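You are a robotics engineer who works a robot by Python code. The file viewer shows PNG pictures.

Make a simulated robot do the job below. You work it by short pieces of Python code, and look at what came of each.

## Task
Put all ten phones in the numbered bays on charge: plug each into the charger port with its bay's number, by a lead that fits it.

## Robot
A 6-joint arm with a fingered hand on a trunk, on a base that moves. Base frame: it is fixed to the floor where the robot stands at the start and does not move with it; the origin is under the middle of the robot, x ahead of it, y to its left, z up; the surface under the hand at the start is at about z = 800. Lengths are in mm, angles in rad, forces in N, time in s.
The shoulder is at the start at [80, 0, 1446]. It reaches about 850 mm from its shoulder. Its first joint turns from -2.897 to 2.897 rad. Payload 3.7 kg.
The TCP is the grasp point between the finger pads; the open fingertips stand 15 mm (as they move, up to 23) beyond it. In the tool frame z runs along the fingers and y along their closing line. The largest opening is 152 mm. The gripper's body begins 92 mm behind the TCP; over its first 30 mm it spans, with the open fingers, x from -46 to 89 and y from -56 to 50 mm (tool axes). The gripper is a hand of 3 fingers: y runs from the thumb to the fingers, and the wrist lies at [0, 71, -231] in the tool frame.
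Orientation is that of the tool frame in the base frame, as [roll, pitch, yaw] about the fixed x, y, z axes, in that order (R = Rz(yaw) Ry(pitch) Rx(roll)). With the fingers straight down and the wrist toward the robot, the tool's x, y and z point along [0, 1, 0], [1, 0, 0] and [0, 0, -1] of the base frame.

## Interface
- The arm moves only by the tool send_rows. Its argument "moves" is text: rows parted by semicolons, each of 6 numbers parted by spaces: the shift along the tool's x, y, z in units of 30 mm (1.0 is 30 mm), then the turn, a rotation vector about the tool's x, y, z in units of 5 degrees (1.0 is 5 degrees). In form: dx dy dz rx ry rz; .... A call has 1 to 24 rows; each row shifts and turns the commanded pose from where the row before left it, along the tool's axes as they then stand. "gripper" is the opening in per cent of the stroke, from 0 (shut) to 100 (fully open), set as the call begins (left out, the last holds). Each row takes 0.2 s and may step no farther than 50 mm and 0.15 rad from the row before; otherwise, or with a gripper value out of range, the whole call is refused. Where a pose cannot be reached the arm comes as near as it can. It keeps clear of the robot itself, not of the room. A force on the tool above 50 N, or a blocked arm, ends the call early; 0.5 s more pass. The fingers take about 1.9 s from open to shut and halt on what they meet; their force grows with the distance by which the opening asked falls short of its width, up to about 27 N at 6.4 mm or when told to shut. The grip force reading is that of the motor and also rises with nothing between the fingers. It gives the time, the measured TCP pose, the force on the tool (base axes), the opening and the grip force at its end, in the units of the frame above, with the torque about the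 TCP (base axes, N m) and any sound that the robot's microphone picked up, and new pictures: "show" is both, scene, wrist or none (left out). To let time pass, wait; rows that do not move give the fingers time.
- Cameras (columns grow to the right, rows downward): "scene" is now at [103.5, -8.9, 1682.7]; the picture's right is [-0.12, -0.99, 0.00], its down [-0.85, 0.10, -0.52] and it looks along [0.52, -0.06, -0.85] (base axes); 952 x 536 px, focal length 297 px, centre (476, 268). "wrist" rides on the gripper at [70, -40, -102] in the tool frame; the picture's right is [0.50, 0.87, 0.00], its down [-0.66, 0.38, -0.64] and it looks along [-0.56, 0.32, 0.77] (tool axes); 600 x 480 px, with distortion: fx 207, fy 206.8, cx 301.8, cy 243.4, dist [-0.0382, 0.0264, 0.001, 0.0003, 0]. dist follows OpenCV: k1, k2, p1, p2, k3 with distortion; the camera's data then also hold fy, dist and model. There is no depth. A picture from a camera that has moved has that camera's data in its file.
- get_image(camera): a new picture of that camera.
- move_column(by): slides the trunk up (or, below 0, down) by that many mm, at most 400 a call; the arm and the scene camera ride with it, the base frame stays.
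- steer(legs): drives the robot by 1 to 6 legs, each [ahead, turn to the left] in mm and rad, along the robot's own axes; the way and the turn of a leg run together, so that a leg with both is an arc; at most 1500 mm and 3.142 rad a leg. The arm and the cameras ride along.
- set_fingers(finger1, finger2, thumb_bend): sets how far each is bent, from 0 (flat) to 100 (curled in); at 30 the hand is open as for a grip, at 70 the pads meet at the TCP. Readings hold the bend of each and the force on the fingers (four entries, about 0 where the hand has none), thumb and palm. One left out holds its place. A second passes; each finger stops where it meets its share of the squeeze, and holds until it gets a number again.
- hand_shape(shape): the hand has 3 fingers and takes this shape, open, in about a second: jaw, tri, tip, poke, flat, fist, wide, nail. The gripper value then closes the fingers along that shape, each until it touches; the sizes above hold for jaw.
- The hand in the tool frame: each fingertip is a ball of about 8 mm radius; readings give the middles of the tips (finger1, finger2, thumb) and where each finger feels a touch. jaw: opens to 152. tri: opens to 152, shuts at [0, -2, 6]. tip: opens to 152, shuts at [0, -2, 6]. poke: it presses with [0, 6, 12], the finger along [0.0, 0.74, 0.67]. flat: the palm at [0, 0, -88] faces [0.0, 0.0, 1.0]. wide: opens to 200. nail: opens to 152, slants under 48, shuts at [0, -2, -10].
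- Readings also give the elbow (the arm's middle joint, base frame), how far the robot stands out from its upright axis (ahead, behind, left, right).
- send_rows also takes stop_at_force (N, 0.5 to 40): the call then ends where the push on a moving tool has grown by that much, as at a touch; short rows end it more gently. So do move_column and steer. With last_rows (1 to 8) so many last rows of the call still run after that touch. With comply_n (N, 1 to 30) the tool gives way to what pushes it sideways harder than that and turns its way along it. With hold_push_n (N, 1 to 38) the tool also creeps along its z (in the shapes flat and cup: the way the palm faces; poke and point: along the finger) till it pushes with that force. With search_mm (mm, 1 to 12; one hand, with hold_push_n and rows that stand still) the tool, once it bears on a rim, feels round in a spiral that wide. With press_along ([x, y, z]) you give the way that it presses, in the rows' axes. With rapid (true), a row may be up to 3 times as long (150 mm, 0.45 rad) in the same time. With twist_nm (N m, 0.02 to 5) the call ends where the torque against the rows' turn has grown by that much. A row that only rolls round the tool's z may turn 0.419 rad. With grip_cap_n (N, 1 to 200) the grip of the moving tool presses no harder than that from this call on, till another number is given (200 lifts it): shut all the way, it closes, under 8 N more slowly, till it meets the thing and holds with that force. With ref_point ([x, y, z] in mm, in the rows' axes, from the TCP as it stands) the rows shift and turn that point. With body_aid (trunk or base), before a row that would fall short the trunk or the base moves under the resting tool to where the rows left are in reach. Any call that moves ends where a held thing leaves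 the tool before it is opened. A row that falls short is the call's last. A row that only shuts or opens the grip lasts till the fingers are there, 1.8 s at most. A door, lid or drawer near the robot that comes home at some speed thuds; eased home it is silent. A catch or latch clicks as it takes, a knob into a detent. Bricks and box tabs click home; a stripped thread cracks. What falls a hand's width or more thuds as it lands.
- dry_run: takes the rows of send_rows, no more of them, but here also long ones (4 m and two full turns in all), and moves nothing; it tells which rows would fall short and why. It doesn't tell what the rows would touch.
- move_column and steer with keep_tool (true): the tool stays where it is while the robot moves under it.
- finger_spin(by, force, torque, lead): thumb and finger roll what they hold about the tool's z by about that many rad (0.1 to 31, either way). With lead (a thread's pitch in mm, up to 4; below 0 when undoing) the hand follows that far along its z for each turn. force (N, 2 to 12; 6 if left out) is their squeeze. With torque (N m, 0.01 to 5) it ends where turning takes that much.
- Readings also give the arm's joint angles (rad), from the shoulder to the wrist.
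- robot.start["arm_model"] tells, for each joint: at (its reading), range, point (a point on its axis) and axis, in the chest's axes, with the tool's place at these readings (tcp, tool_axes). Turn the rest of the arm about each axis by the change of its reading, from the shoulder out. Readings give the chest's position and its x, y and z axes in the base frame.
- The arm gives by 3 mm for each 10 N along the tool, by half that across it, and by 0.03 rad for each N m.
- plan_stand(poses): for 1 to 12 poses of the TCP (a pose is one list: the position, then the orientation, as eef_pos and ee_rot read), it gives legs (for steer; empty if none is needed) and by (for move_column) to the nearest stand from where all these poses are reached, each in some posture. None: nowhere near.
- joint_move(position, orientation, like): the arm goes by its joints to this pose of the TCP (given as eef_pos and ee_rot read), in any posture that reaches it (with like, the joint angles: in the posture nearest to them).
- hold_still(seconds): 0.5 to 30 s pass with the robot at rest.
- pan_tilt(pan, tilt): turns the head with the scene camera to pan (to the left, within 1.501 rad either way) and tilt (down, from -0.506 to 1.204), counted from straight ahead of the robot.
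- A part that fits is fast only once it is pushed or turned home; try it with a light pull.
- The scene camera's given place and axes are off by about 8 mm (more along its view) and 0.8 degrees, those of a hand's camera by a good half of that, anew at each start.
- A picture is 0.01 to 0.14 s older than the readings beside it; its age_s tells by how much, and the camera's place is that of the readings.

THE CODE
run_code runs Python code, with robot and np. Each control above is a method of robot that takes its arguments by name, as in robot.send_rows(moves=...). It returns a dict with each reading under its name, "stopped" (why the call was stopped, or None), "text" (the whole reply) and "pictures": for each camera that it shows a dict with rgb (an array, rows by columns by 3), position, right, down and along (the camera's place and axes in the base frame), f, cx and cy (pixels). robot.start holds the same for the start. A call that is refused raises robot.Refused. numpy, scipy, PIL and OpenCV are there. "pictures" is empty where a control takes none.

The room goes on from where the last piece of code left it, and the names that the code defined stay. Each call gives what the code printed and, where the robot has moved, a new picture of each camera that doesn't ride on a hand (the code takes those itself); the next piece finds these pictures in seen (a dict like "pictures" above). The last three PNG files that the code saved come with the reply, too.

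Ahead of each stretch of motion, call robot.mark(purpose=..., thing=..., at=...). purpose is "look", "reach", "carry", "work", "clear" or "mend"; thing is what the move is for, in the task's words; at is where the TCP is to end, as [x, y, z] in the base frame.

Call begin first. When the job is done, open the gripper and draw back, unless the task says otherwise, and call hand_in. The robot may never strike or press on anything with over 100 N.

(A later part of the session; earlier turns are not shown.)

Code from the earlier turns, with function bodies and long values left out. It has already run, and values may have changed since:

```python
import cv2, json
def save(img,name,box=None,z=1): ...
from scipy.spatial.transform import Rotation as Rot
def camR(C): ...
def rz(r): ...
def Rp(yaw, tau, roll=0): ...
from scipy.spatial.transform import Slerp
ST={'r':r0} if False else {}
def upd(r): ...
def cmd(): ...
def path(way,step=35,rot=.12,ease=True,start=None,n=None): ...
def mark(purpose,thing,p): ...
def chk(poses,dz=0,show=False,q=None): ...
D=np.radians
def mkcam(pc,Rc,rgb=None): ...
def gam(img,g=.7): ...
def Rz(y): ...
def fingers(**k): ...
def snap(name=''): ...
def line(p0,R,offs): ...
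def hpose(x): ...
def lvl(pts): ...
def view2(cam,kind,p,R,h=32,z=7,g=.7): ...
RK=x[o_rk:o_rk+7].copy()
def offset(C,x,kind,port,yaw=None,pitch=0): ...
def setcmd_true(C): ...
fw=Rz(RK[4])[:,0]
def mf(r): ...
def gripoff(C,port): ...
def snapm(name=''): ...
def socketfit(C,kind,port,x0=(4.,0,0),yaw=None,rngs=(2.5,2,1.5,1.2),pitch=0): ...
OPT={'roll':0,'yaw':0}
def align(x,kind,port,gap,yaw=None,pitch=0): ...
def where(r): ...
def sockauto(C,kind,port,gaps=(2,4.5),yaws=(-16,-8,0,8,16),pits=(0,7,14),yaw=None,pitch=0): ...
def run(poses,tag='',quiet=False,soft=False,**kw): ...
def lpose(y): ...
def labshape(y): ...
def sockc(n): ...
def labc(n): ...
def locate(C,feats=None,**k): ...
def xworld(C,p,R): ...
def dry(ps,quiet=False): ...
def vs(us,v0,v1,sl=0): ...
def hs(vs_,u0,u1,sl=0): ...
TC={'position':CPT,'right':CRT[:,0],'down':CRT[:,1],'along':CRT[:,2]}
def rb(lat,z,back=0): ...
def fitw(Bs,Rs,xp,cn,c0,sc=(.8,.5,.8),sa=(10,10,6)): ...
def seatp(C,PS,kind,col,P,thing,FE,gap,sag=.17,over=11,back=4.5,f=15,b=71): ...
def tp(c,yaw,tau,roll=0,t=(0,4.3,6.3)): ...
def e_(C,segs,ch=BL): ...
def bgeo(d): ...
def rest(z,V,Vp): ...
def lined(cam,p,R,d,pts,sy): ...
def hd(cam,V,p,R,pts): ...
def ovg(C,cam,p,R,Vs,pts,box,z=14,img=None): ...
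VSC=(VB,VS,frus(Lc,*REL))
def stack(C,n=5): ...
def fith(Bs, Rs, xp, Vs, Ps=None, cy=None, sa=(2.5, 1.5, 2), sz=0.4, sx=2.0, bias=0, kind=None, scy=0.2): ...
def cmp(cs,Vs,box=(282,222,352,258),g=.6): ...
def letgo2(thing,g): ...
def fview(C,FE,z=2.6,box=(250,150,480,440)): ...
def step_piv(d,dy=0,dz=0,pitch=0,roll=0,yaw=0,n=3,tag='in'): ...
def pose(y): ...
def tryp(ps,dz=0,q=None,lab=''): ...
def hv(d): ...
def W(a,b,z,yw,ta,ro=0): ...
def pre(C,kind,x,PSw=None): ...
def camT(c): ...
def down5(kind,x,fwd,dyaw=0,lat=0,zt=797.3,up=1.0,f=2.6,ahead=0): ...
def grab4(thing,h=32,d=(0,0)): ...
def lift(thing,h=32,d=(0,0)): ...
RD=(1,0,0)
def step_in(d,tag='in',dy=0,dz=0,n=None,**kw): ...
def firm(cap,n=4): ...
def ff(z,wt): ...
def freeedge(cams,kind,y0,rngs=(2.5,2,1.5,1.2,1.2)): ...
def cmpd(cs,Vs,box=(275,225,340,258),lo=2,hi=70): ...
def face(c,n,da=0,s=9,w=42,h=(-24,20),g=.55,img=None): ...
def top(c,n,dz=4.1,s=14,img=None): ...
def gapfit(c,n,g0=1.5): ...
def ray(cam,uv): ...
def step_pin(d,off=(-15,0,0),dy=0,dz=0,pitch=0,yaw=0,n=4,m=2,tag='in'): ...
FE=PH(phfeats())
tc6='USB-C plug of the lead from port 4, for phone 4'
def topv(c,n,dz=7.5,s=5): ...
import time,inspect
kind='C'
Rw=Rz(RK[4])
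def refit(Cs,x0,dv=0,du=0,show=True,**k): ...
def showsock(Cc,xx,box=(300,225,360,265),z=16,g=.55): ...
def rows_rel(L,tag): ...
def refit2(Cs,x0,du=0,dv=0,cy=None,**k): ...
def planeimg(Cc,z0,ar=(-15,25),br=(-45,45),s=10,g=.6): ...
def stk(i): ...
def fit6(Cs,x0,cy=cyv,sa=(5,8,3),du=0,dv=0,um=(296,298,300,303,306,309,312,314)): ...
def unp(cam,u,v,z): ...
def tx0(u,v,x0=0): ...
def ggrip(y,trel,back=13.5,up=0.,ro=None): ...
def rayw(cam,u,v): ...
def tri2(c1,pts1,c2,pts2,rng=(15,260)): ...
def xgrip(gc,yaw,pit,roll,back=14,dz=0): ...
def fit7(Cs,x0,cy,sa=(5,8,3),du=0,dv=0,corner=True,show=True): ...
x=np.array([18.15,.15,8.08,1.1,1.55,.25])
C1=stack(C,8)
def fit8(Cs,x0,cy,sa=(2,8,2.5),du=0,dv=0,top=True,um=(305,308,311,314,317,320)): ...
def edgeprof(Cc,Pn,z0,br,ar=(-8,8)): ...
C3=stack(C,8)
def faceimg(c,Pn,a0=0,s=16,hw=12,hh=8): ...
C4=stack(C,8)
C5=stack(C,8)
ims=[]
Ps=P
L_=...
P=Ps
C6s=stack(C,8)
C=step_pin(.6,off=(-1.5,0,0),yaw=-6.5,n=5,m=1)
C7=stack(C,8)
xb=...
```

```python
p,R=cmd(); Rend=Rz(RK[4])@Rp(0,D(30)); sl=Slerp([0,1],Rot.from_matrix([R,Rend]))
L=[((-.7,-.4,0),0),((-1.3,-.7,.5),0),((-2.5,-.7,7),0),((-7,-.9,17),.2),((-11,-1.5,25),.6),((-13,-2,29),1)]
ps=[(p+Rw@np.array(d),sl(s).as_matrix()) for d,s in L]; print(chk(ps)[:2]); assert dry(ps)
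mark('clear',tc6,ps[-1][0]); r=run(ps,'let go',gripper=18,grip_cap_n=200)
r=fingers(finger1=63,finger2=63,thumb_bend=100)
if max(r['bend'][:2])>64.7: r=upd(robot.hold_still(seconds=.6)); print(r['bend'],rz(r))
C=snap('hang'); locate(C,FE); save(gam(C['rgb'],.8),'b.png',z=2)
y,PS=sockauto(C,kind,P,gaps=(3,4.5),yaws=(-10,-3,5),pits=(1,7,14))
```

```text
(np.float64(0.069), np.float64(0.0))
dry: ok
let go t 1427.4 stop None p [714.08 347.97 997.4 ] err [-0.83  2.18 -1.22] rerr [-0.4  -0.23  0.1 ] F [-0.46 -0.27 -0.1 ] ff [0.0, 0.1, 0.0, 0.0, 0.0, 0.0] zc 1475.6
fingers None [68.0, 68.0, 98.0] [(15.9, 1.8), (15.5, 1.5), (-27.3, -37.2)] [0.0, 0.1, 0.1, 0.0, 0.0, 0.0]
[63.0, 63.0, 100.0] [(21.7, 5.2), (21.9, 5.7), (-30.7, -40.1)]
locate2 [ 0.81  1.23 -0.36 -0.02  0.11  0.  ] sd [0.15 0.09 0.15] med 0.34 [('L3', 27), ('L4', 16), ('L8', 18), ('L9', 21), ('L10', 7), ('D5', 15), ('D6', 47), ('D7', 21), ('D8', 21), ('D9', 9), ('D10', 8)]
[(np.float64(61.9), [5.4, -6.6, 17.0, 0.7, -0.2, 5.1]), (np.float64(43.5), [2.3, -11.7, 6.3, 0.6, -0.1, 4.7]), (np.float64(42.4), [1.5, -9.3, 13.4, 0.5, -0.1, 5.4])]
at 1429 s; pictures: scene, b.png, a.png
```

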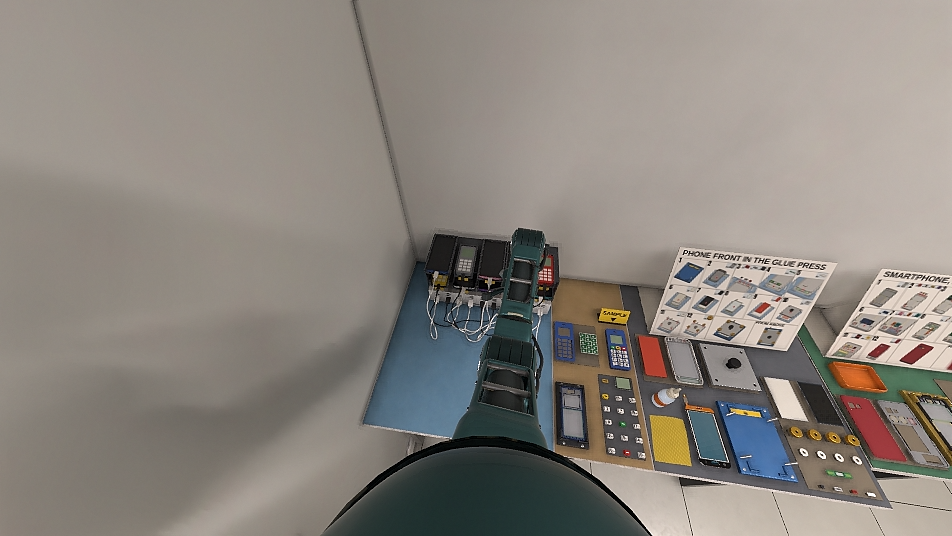

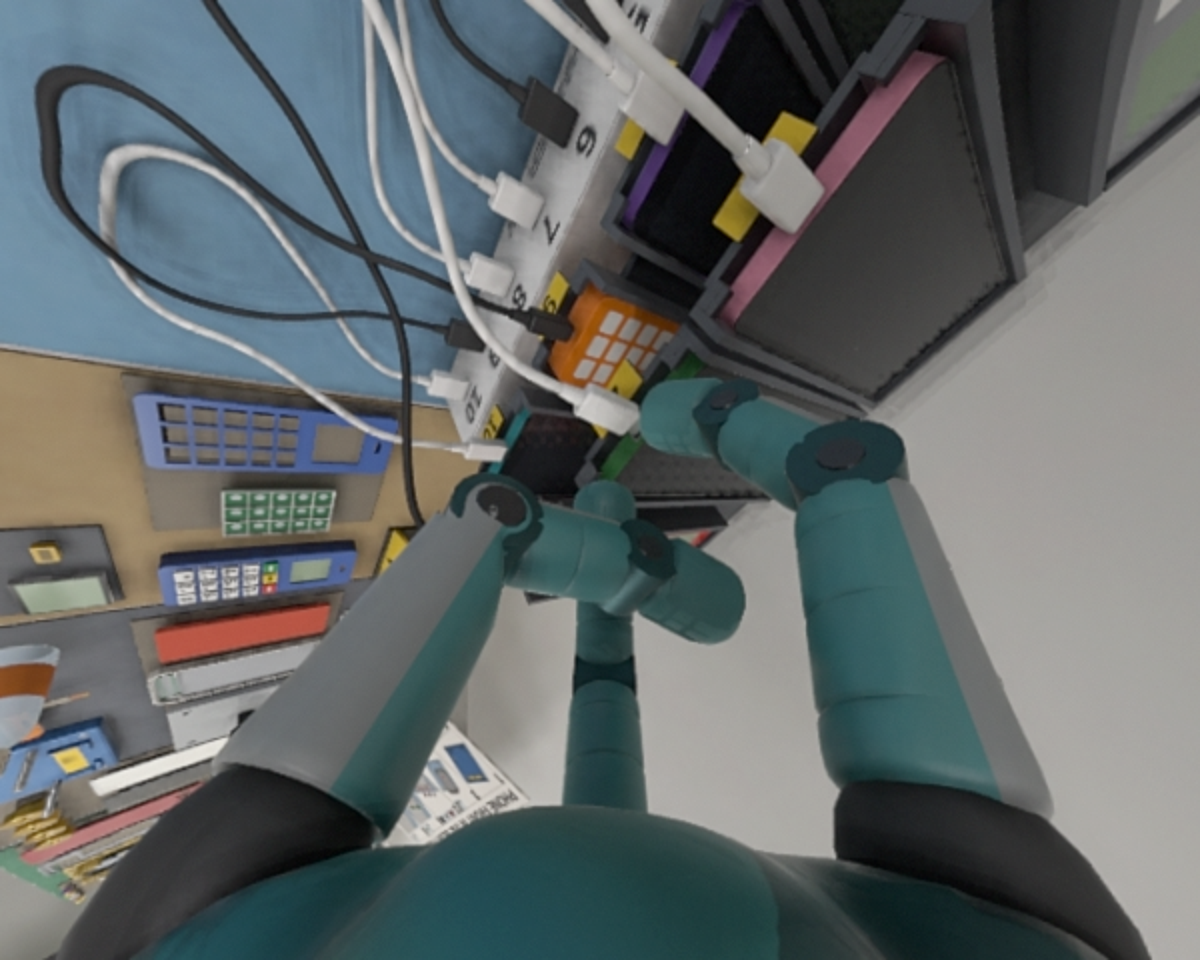

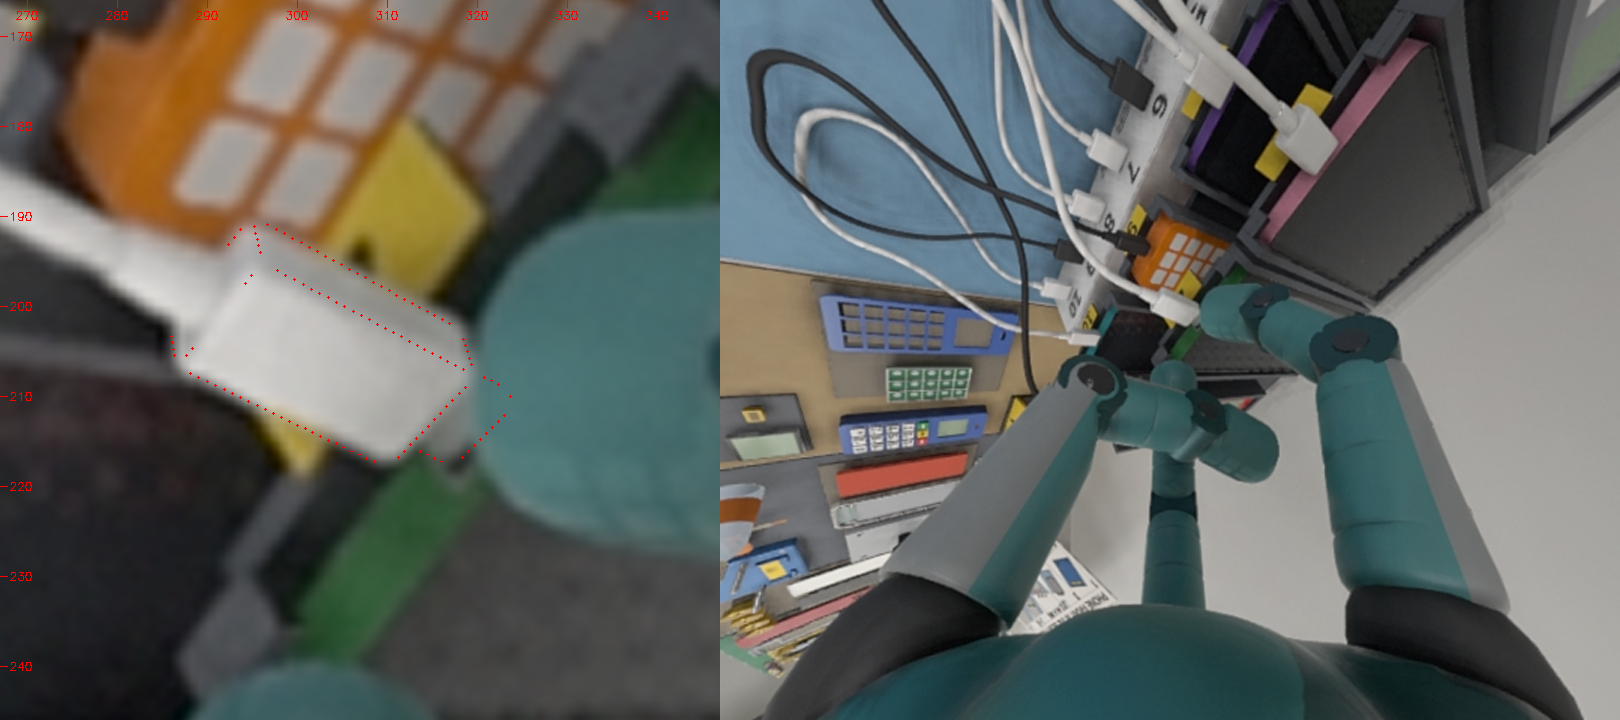

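```python
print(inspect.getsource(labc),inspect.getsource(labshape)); print(Rw.T@(labc(4)-P))
Cs=stack(C,8); cam=mkcam(C['cam']['position'],camR(C['cam']),Cs['rgb'].astype(np.uint8)); Chang=Cs; camh=cam
eul=Rot.from_matrix(PS[1]).as_euler('ZYX',degrees=True); y0=np.r_[PS[0],eul[0],-eul[1],eul[2]]
for ro in(-8,0,8):
    yy,sd,sc,PS2=freeedge([cam],'C',np.r_[y0[:5],ro]); print(yy.round(1),sd.round(1),sc,'tip',(Rw.T@(PS2[0]+PS2[1][:,0]*6.3-P)).round(2))
cc=dict(C); cc['cam']=cam
for x0_ in((5.4,-6,17),(5,-10,12),(5.8,-3,21)): y,PS=socketfit(cc,'C',P,x0_)
save(view2(cam,'C',*PS,h=30,z=14),'a.png')
```

```text
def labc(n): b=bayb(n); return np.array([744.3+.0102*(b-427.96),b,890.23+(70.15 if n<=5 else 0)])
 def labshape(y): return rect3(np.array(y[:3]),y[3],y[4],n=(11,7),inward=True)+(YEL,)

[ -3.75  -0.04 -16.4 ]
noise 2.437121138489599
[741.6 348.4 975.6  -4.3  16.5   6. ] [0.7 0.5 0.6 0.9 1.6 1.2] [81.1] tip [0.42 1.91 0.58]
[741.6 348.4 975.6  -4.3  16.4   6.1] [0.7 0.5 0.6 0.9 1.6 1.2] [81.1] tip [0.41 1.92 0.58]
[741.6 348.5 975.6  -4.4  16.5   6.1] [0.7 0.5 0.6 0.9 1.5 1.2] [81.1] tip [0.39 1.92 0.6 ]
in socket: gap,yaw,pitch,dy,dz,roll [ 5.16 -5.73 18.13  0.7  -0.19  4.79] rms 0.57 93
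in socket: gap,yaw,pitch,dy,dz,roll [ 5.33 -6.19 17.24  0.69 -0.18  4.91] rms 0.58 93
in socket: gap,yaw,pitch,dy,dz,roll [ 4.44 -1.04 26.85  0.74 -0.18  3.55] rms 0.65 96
at 1429 s; pictures: a.png
```

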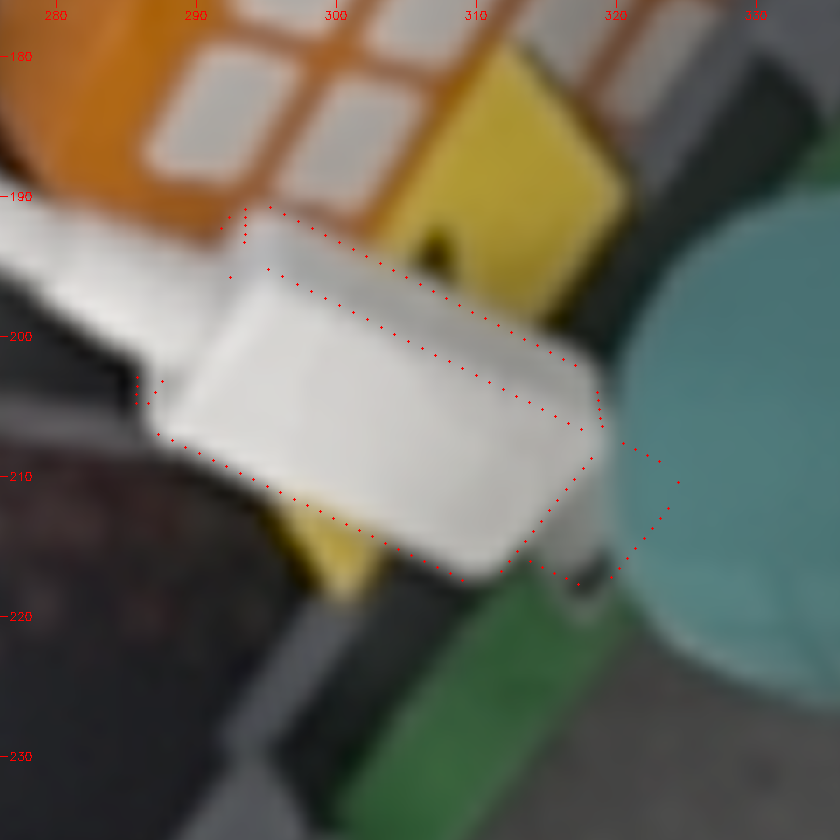

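```python
yh=np.array([742.35,347.9,974.9,-4.8,16.8,5.5]); setcmd_true(C); G=ggrip(yh,27,back=14,up=-.2,ro=3.5); pq,Rq=lpose(yh)
ps=path([(G[0]+Rq[:,2]*11,G[1]),G],step=9,rot=.1); print(len(ps),chk(ps)[:2],G[0]); assert dry(ps)
mark('reach',tc6,G[0]); r=run(ps,'to pads'); print(r['bend'],r['fingertips'][:2],r['finger forces'])
C=snap('pads'); locate(C,FE); Cs=stack(C,6); cam3=mkcam(C['cam']['position'],camR(C['cam']),Cs['rgb'].astype(np.uint8))
yy,sd,sc,PS=freeedge([camh,cam3],'C',yh); print(yy.round(1),sd.round(1),sc,'tip',(Rw.T@(PS[0]+PS[1][:,0]*6.3-P)).round(2))
for pp,RR in((pq,Rq),PS): print('landing',RR.T@(C['T'][0]-G[0]),'tips in plug frame',[(RR.T@(C['T'][0]+C['T'][1]@np.array(t)-pp)).round(1) for t in r['fingertips'][:2]])
save(np.hstack([view2(c_,'C',*PS,h=30,z=13) for c_ in(camh,cam3)]),'a.png')
```

```text
6 (np.float64(0.095), np.float64(0.0)) [718.73 349.71 970.85]
dry: ok
to pads t 1430.9 stop None p [717.71 348.58 971.5 ] err [-1.03 -1.13  0.65] rerr [-0.2   0.03 -0.05] F [-0.73 -0.45  0.  ] ff [0.0, 0.0, 0.1, 0.0, 0.0, 0.1] zc 1475.6
[63.0, 63.0, 100.0] [[18.8, 10.8, 5.2], [-18.7, 11.4, 5.7]] [0.0, 0.0, 0.1, 0.0, 0.0, 0.1]
locate2 [ 0.56 -0.61  0.8   0.1   0.05  0.01] sd [0.15 0.07 0.09] med 0.26 [('L3', 28), ('L4', 7), ('S4', 6), ('L8', 20), ('L9', 23), ('L10', 21), ('D6', 51), ('D7', 33), ('D8', 53), ('D9', 13), ('D10', 18)]
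noise 2.91609180207805
[742.5 347.7 974.7  -4.8  17.2   8.2] [0.2 0.2 0.1 0.5 0.6 0.7] [79.2, 65.6] tip [ 1.3   1.14 -0.25]
landing [ 0.2  -1.13  1.01] tips in plug frame [array([-11.7,  17.8,   3.6]), array([-10.9, -19.7,   4.7])]
landing [ 0.2  -1.08  1.06] tips in plug frame [array([-11.7,  18.1,   3.1]), array([-11. , -19.2,   6. ])]
at 1431 s; pictures: scene, a.png
```

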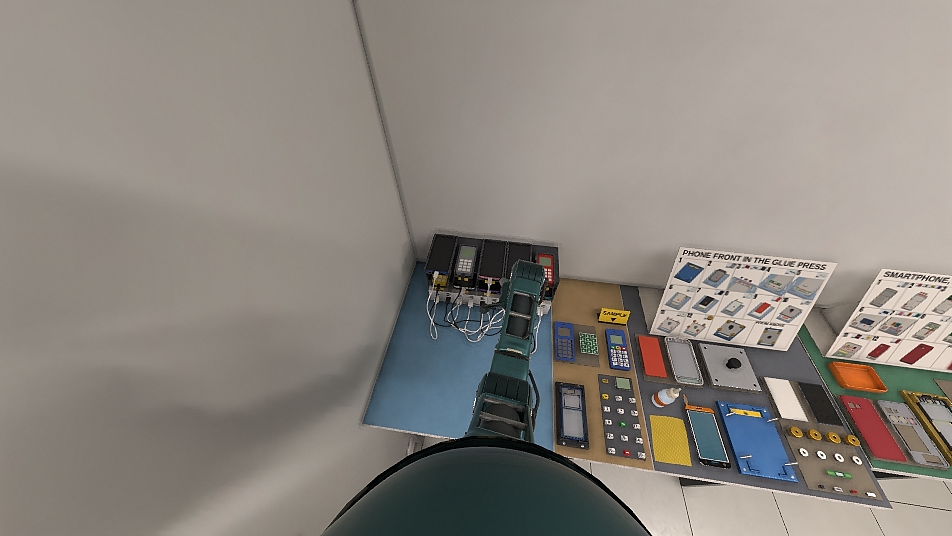

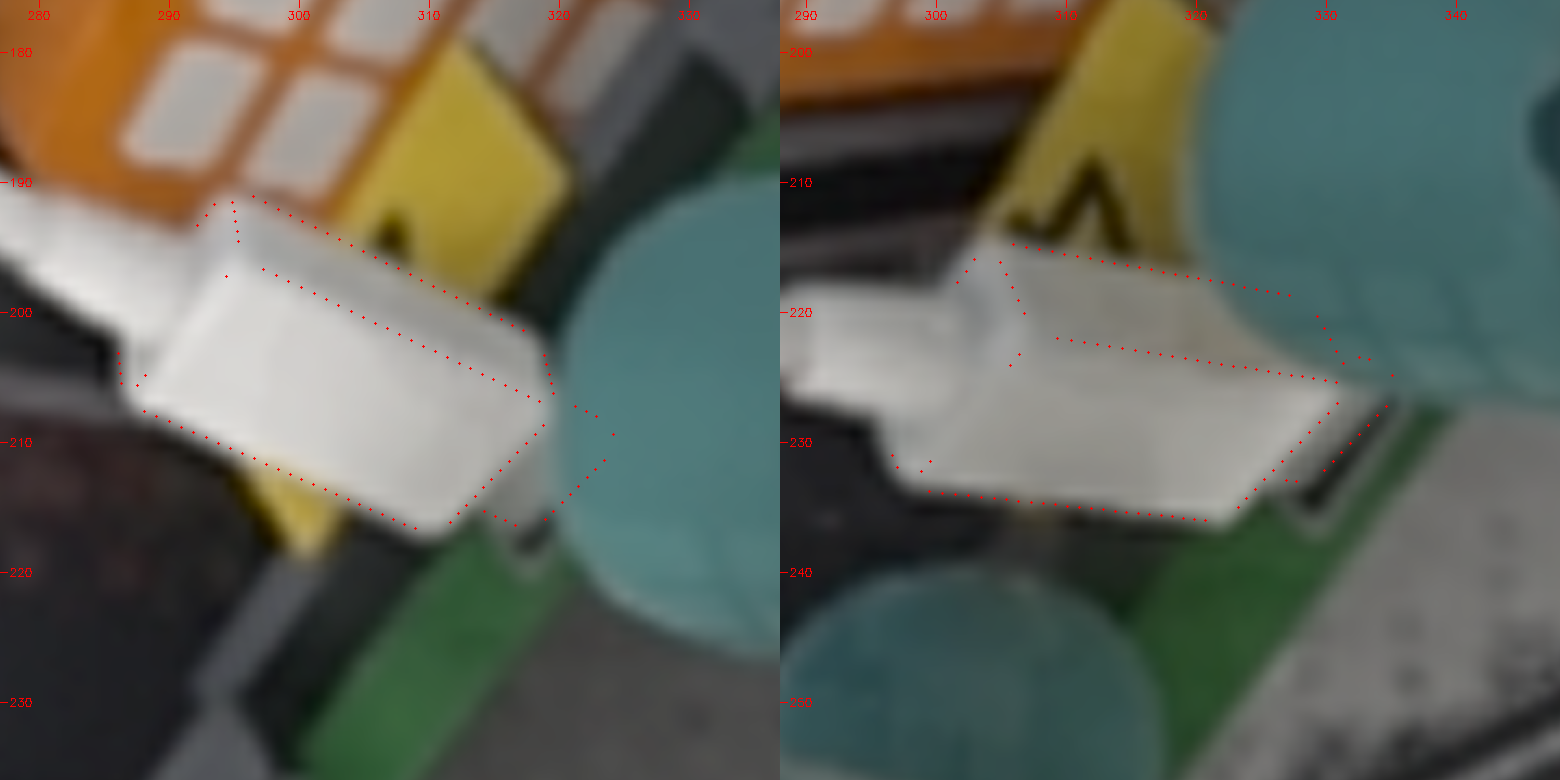

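```python
yh=yy.copy(); pq,Rq=PS; setcmd_true(C); G=ggrip(yh,27,back=13.7,up=-.6,ro=7.5); print(Rq.T@(G[0]-C['T'][0]))
r=run(path([G],n=2,ease=False),'trim'); C=snap('pads'); locate(C,FE); Cs=stack(C,5); cam4=mkcam(C['cam']['position'],camR(C['cam']),Cs['rgb'].astype(np.uint8))
print('landing',Rq.T@(C['T'][0]-G[0]),'closed tips in plug frame',[(Rq.T@(C['T'][0]+C['T'][1]@np.array([sg*13.5,7.7,7.3])-pq)).round(1) for sg in(1,-1)],r['finger forces'][:2])
save(view2(cam4,'C',*PS,h=30,z=13),'a.png')
```

```text
[ 0.19  0.64 -1.86]
trim t 1431.7 stop None p [719.39 348.79 968.9 ] err [ 0.06 -0.54 -1.25] rerr [ 0.39 -0.3   0.03] F [-1.38 -0.32 -0.4 ] ff [0.0, 0.0, 0.1, 0.0, 0.1, 0.0] zc 1475.6
locate2 [0.   0.68 0.22 0.09 0.03 0.02] sd [0.11 0.07 0.07] med 0.25 [('L3', 29), ('L4', 6), ('S4', 8), ('L5', 10), ('L8', 25), ('L9', 22), ('L10', 9), ('D5', 24), ('D6', 50), ('D7', 33), ('D8', 54), ('D9', 35), ('D10', 24)]
noise 1.9500344349020275
landing [-0.5   0.25 -0.29] closed tips in plug frame [array([-13.8,  13.8,  -0.8]), array([-13.9, -13.2,  -0.6])] [0.0, 0.0]
at 1432 s; pictures: scene, a.png
```

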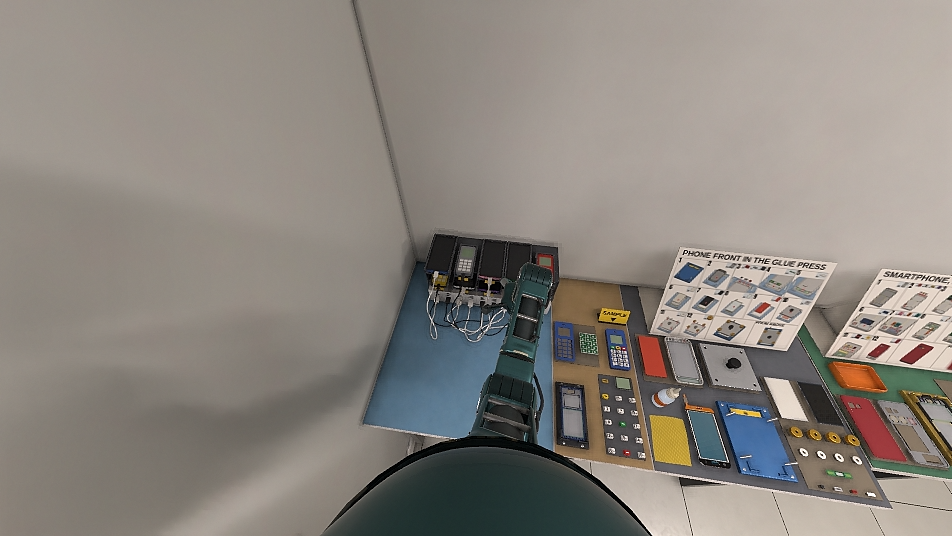

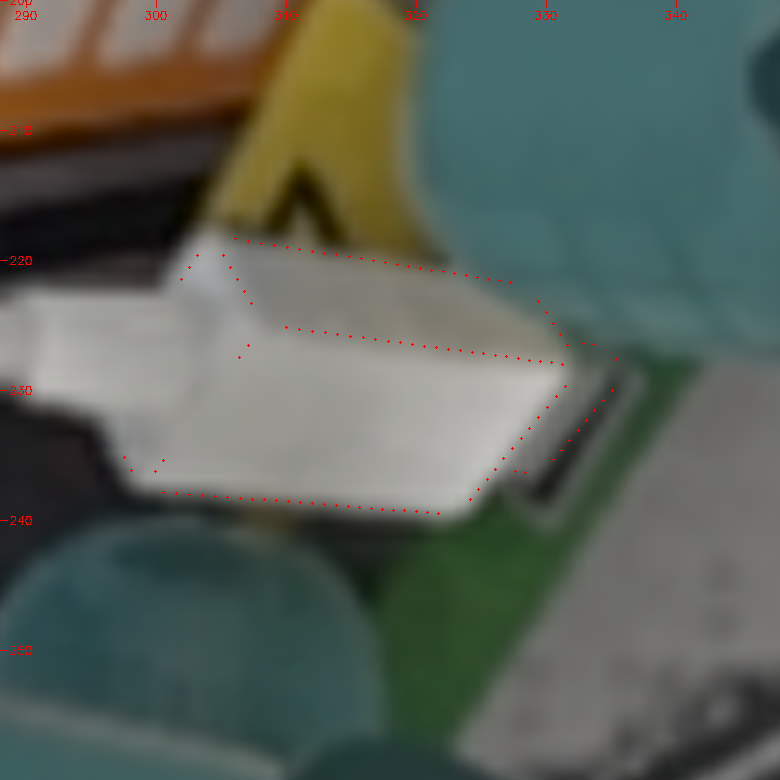

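```python
Cb=Cs; r=fingers(finger1=71.5,finger2=71.5); print(r['fingertips'][:2],r.get('touch'),mf(r))
C=snapm('pads'); locate(C,FE); Cs=stack(C,8); cam5=mkcam(C['cam']['position'],camR(C['cam']),Cs['rgb'].astype(np.uint8))
if r.get('touch'): print('touch in plug frame',[(Rq.T@(C['T'][0]+C['T'][1]@np.array(t)-pq)).round(1) for t in r['touch'][:2] if t is not None])
xw=xworld(C,pq,Rq); print(xw); save(ovg(Cs,cam5,pq,Rq,VSC,[],(276,205,346,256),img=gam(Cs['rgb'],.7)),'a.png')
```

```text
fingers None [67.0, 66.0, 100.0] [(14.7, 8.3), (13.7, 8.8), (-30.7, -40.1)] [7.7, 7.7, 0.1, 0.1, 0.1, 0.1]
[[12.8, 7.3, 8.3], [-11.9, 6.8, 8.8]] [[5.9, 6.6, 8.2], [-5.5, 7.1, 8.4], None] [ 0.06 -0.04  0.06]
locate2 [0.05 0.88 0.45 0.1  0.12 0.1 ] sd [0.12 0.07 0.09] med 0.23 [('L3', 29), ('L5', 10), ('L8', 25), ('L9', 23), ('L10', 9), ('D5', 25), ('D6', 50), ('D7', 33), ('D8', 54), ('D9', 35), ('D10', 25)]
noise 1.087293516357787
touch in plug frame [array([-14.6,   6.1,  -2.1]), array([-14.1,  -5.3,  -2. ])]
[24.29 -0.23 -1.05  0.07  2.81  0.32]
at 1433 s; pictures: scene, a.png
```

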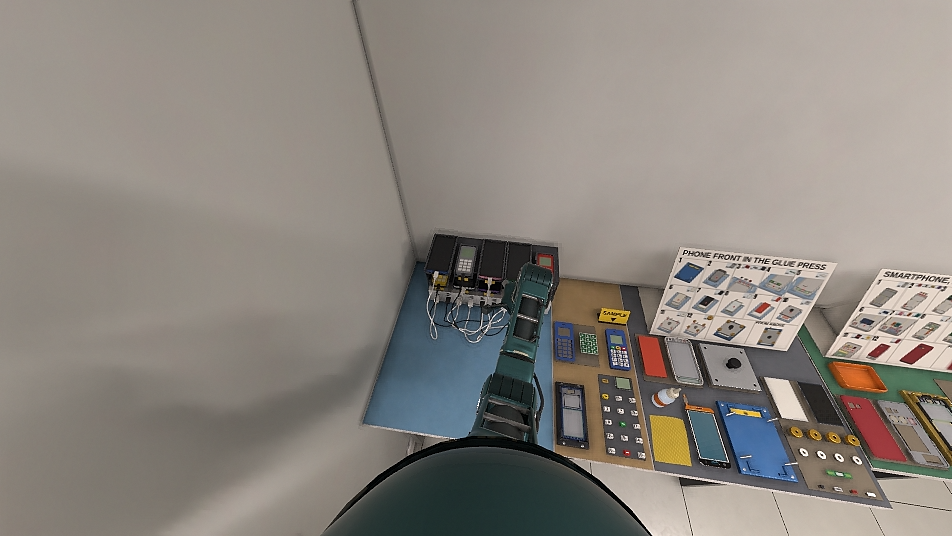

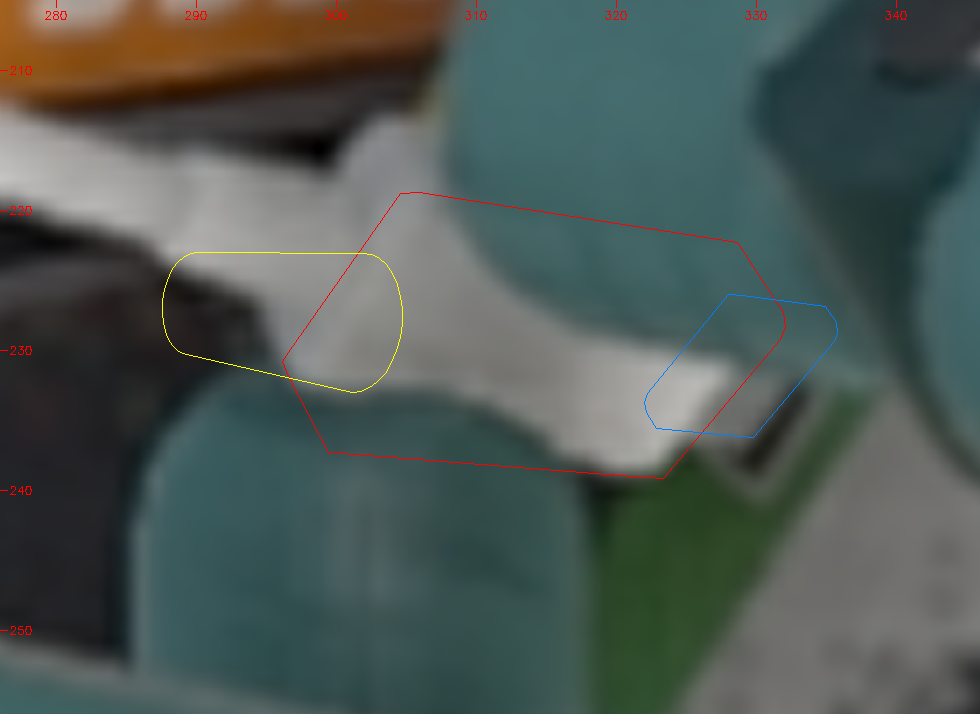

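```python
Cs=stack(C,12); Cg=Cs
def fitp(Cs,x0,cy,du=0,dv=0,fu=0,fv=0,sa=(4,10,4),show=True):
    Bs=np.r_[e_(Cs,vs([303.5+du],210+dv,217+dv),(0,0,1)),e_(Cs,hs([215+dv,216.5+dv],296+du,304+du),RD),e_(Cs,hs([228+dv,230+dv],291+du,299+du),RD),e_(Cs,vs([318+fu,320+fu,322+fu],242+fv,235+fv),RD),e_(Cs,hs([237+fv],328+fu,321+fu),RD)]
    Rs=np.r_[e_(Cs,vs([290+du,293+du,296+du,298+du],213+dv*1.3,220+dv*1.3),RD),e_(Cs,vs([289+du,291+du,293+du],229+dv*1.3,222+dv*1.3),RD)]
    y=fith(Bs,Rs,x0,VSC,cy=cy,sa=sa,bias=.4,sx=3,sz=2,scy=.25); offset(Cs,y,kind,P)
    if show: save(ovg(Cs,TC,*hpose(y),VSC,np.r_[Bs,Rs],(276,205,346,250),img=gam(Cs['rgb'],.7)),'a.png')
    return y
cyp=np.mean(lvl(r['touch'][:2]),0); cyp[1]=.3; print(cyp)
xq=fitp(Cs,np.array([24,0,-1.3,0,12,0]),cyp); print('contact in plug frame',lpose(xq)[1].T@(cyp-xq[:3]))
```

```text
noise 4.895725925731537
[10.05  0.3  -3.75]
[23.75 -0.01 -1.32 -0.98 13.01 -2.76  0.21] tip [29.88 -0.11  0.09] [0.46 0.43 0.63] was [30.16  0.    0.01] [-0.   0.1 -0.  -0.  -0.   0.   0.2 -0.2  0.  -0.2 -0.1  0.   0.  -0.  -0.2 -0. ] [ 0.1  0.2  0.1 -0.2  0.1 -0.7 -1.2]
tip-port (fwd,left,up) [0.41 1.19 0.39] angle (roll,-pitch,yaw) [  4.26 -27.43  -5.4 ]
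contact in plug frame [-13.89   0.04   0.72]
at 1433 s; pictures: a.png
```

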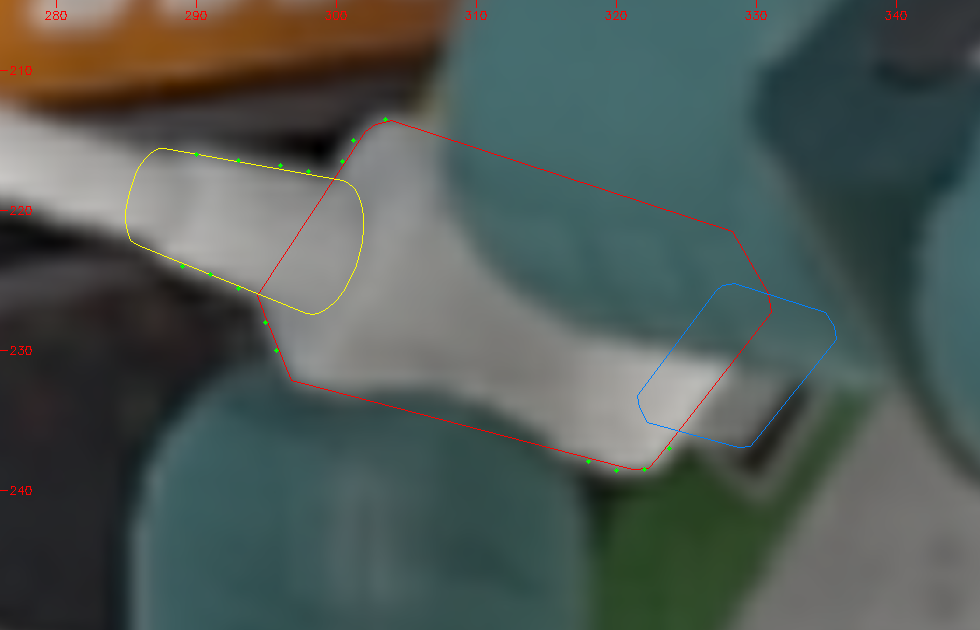

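```python
x=xq.copy()
for pit in(0,3,6):
    OPT.update(pitch=pit,yaw=0,roll=0); L=[align(x,'C',P,g) for g in(1,-3,-6.3,-14)]; w,e,Q=chk(path([L[0]])+L); print(pit,w,e,Q[-4].round(2),Q[-2].round(2),Q[-1].round(2),L[0][0].round(1))
    T=L[2]; print('  tips',[(Rw.T@(T[0]+T[1]@np.array(t)-P)).round(1) for t in r['fingertips'][:2]])
Cn=snapm('chk'); locate(Cn,FE,quiet=True); Cn=stack(Cn,6); cmp((Cg,Cn),VSC,box=(276,205,346,250)); print(robot.get_image(camera='wrist').get('t'))
```

```text
0 -0.159 0.049 [ 0.14  0.91  0.    0.53 -0.   -1.84 -0.14] [ 0.14  1.03  0.    0.26 -0.   -1.7  -0.14] [ 0.13  1.    0.    0.33 -0.   -1.74 -0.13] [717.1 345.7 983.4]
  tips [array([-13.6,  12.5,   1.5]), array([-13.6, -12.1,  -0.4])]
3 0.046 0.0 [ 0.14  0.81  0.    0.72  0.   -1.89 -0.14] [ 0.14  0.86  0.    0.62  0.   -1.83 -0.14] [ 0.14  0.93  0.    0.47  0.   -1.75 -0.14] [716.8 345.7 981.9]
  tips [array([-13.7,  12.5,   0.4]), array([-13.5, -12.1,  -1.5])]
6 0.113 0.0 [ 0.14  0.75  0.    0.85  0.01 -1.89 -0.14] [ 0.14  0.78  0.    0.77  0.01 -1.86 -0.14] [ 0.14  0.83  0.    0.68  0.01 -1.81 -0.14] [716.5 345.7 980.3]
  tips [array([-13.7,  12.5,  -0.6]), array([-13.4, -12.1,  -2.5])]
noise 3.5896649793126225
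None
at 1433 s; pictures: a.png
```

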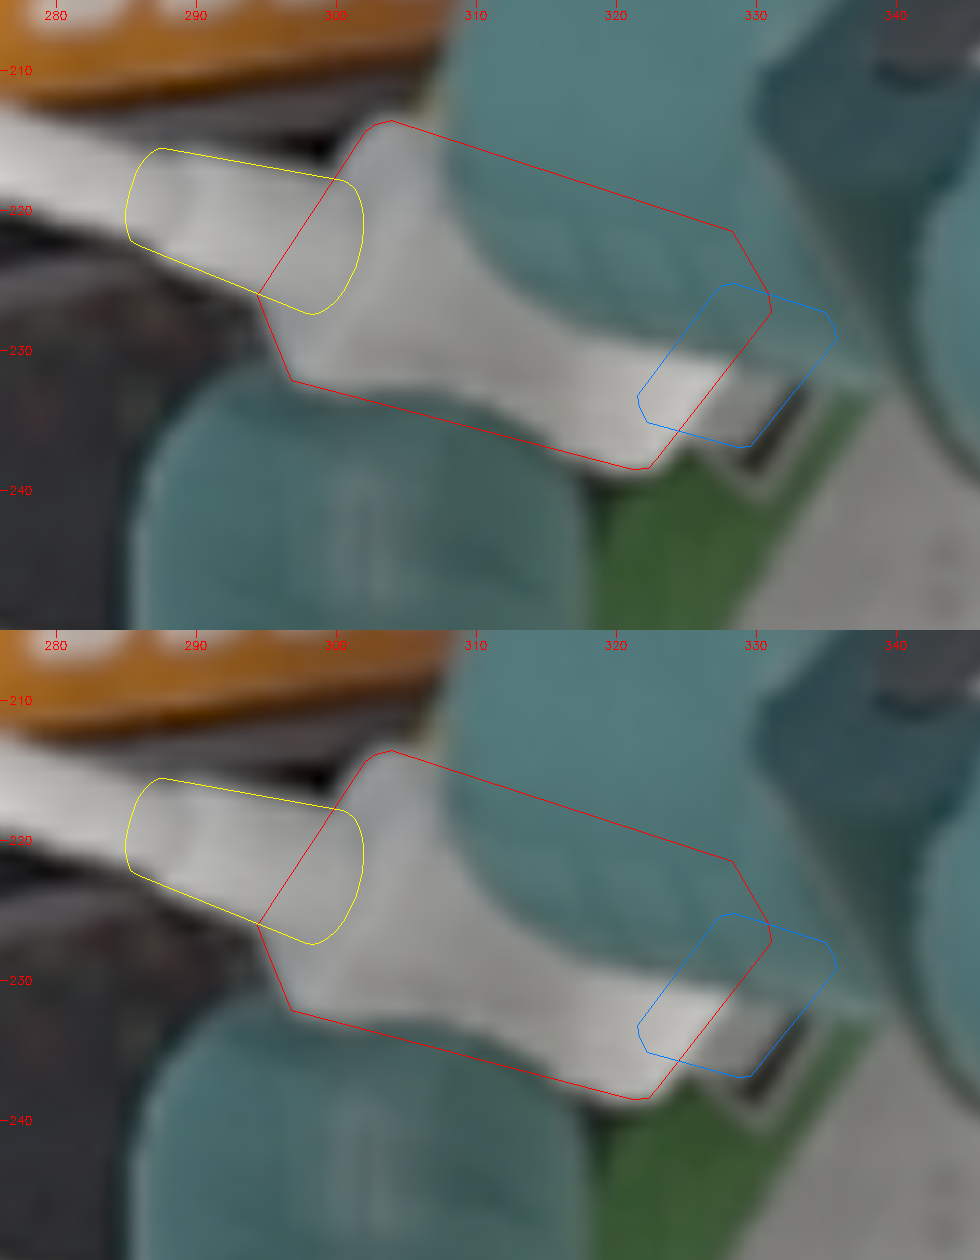

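```python
def tipposes(x,tip0,ang0,tip1,ang1,n):
    # ang=(yaw,pitch,roll) of the plug in the port frame; rigid grip
    ph,Rh=hpose(x); tp=ph+Rh[:,0]*6.3; out=[]
    for s in np.linspace(0,1,n+1)[1:]:
        a=np.array(ang0)+(np.array(ang1)-ang0)*s; Rq=Rw@lpose(np.r_[0,0,0,a])[1]; Rt=Rq@Rh.T; out.append((P+Rw@(np.array(tip0)+(np.array(tip1)-tip0)*s)-Rt@tp,Rt))
    return out
def state(C,x):
    ph,Rh=hpose(x); Tt=C['T']; e=Rot.from_matrix(Rw.T@Tt[1]@Rh).as_euler('ZYX',degrees=True); return Rw.T@(Tt[0]+Tt[1]@(ph+Rh[:,0]*6.3)-P),np.array([e[0],-e[1],e[2]])
setcmd_true(C); t0,a0=state(C,x); print(t0,a0)
ps=tipposes(x,t0,a0,(1.2,.1,0),(0,9,0),6); ps+=[ps[-1]]*2; print(chk(ps)[:2]); assert dry(ps)
mark('work',tc6,ps[-1][0]); r=run(ps,'level',quiet=True); where(r); print(r['finger forces'][:2],r['bend'][:2],lvl(r['touch'][:2]))
C=snapm('level'); locate(C,FE); print(state(C,x)); Cl=stack(C,8); cmp((Cg,Cl),VSC,box=(276,205,346,250))
```

```text
[0.41 1.19 0.39] [-6.96 27.13  6.03]
(np.float64(0.131), np.float64(0.0))
dry: ok
F [-0.66  1.09 -0.23] T [0.02 0.02 0.  ] acts at y,z [  0. -24.]
[8.5, 7.8] [67.0, 66.0] [array([ 9.7,  5.9, -4.8]), array([10.3, -7.2, -4.3])]
locate2 [ 0.07  0.73 -0.06  0.01  0.13  0.05] sd [0.15 0.09 0.14] med 0.34 [('L3', 28), ('L8', 25), ('L9', 24), ('L10', 7), ('D5', 45), ('D6', 45), ('D7', 21), ('D8', 20), ('D9', 18), ('D10', 9)]
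(array([-0.19,  0.22, -0.16]), array([ 0.03,  8.97, -0.1 ]))
noise 1.997513851659558
at 1434 s; pictures: scene, a.png
```

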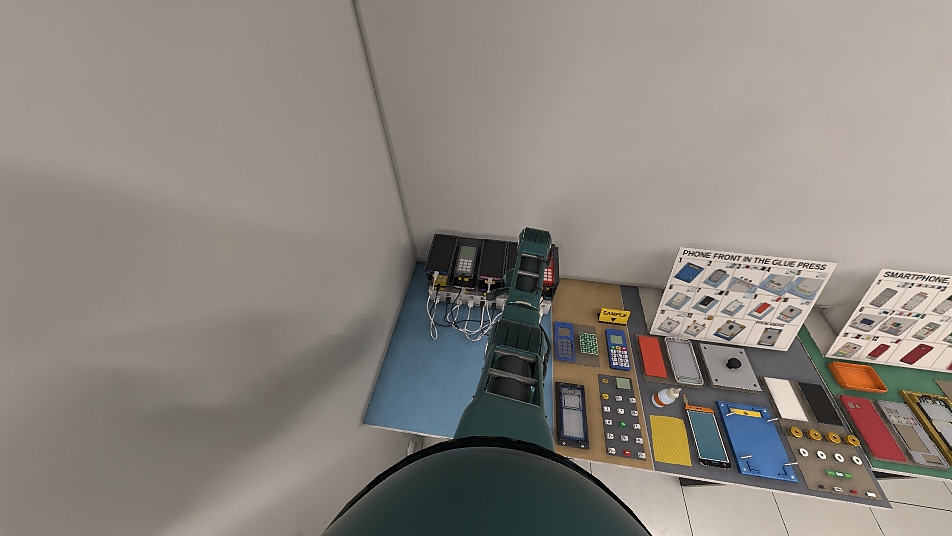

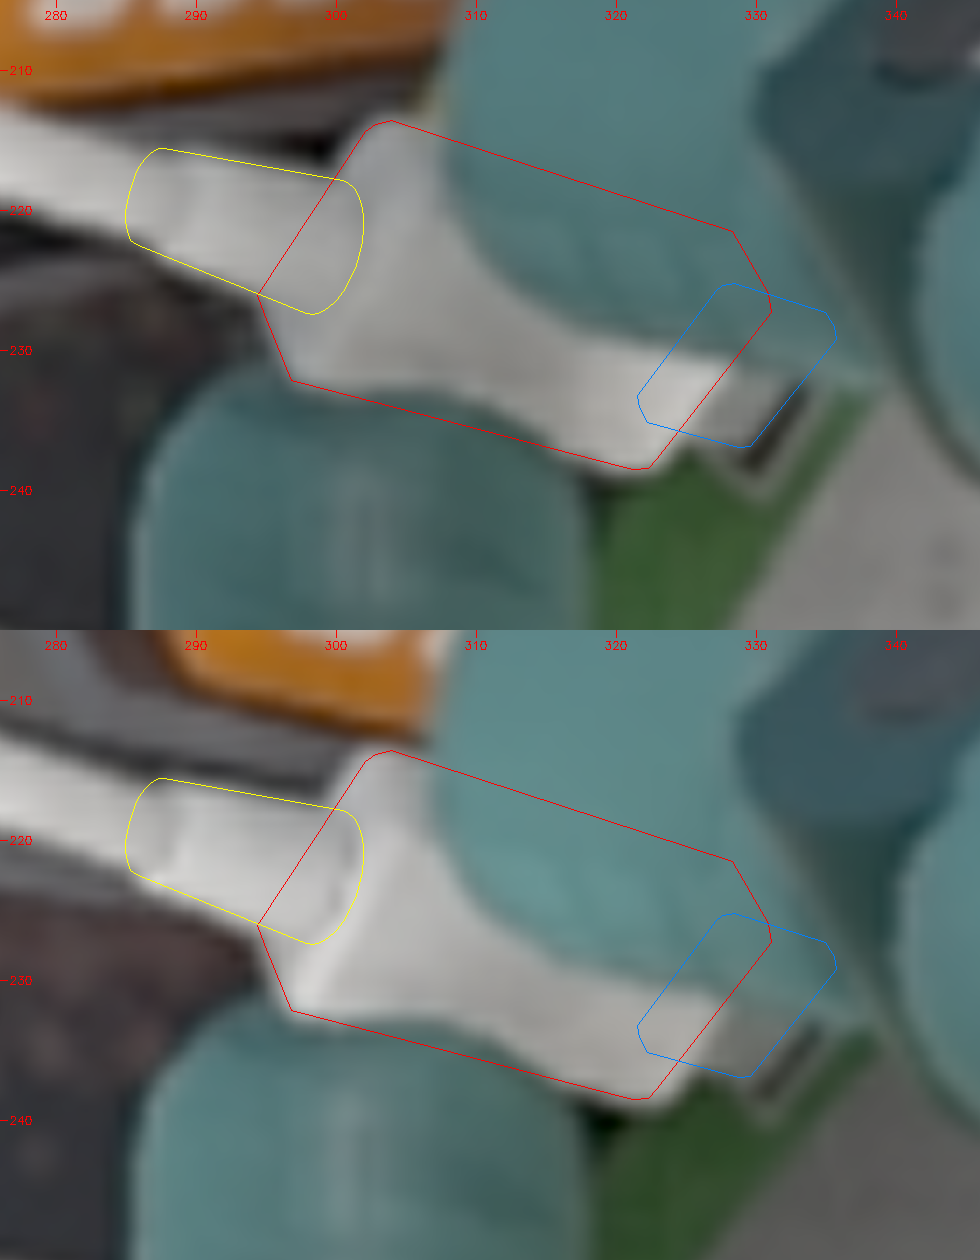

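```python
def padstep(L,tag='in'):
    p,R=cmd(); r=run(line(p,R,[Rw@np.array(q,float) for q in L]),tag,quiet=True); where(r); print(r.get('heard'),r['finger forces'][:2],r['bend'][:2],lvl(r['touch'][:2]) if r.get('touch') else None)
    C=snapm(tag); locate(C,FE,quiet=True); print('rigid',state(C,x),'grip',gripoff(C,P) if r.get('touch') else None); return C
C=padstep([(1,0,.1),(2,0,.5),(2.8,0,1.1),(3.4,0,1.7)]+[(3.4,0,1.7)]*3); Cm=stack(C,8); cmp((Cl,Cm),VSC,box=(276,205,346,250))
```

```text
F [-4.5   0.75 -0.16] T [-0.02  0.03  0.02] acts at y,z [ 4. -6.]
None [9.8, 9.1] [67.0, 66.0] [array([10. ,  5.6, -5. ]), array([10.8, -7.3, -4.6])]
rigid (array([1.77, 0.06, 0.21]), array([-0.01,  8.72, -0.08])) grip [-17.96  -0.99  -3.24]
noise 1.4294670338172424
at 1436 s; pictures: scene, a.png
```

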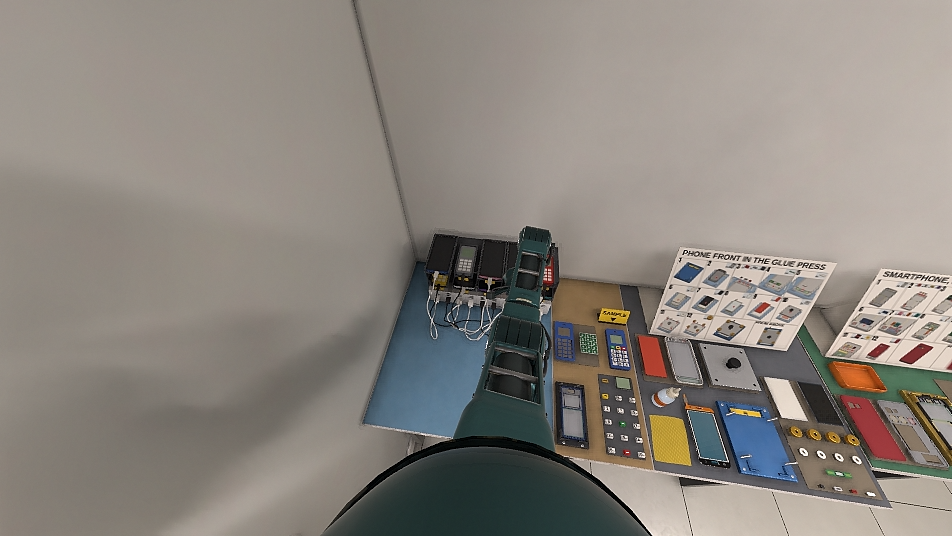

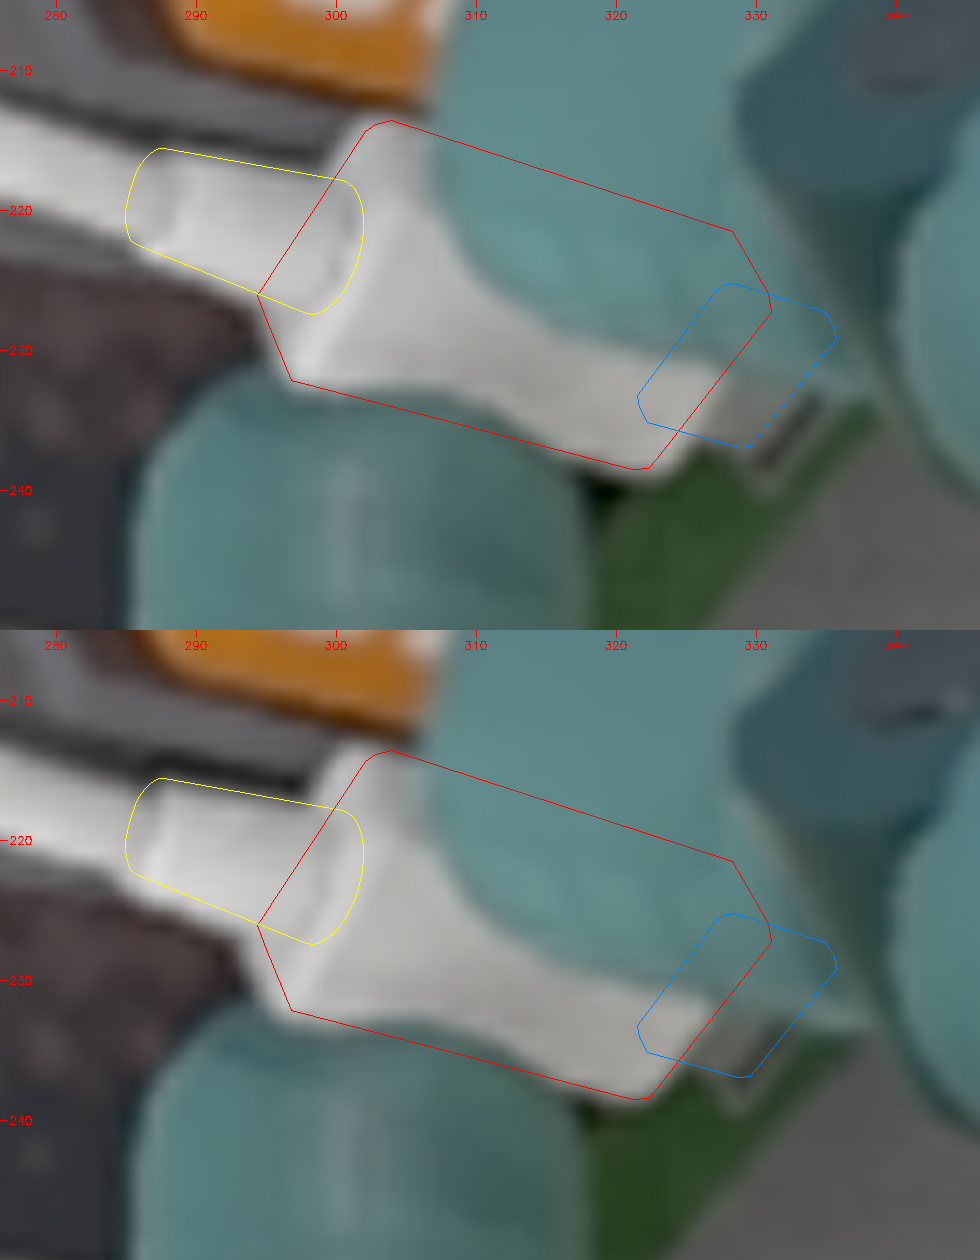

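```python
C=padstep([(0,.1,1),(.1,.2,2),(.3,.3,3)]+[(.3,.3,3)]*3); Cm2=stack(C,8); cmp((Cm,Cm2),VSC,box=(276,205,346,250))
```

```text
F [-4.84  0.31 -0.73] T [-0.01  0.04 -0.02] acts at y,z [-4. -9.]
None [9.5, 9.4] [67.0, 66.0] [array([ 9.3,  5. , -5.3]), array([11.4, -6.7, -3.9])]
rigid (array([2.38, 0.29, 3.57]), array([-0.07,  8.68, -0.07])) grip [-17.44  -0.75   0.31]
noise 5.619470099856741
at 1437 s; pictures: scene, a.png
```

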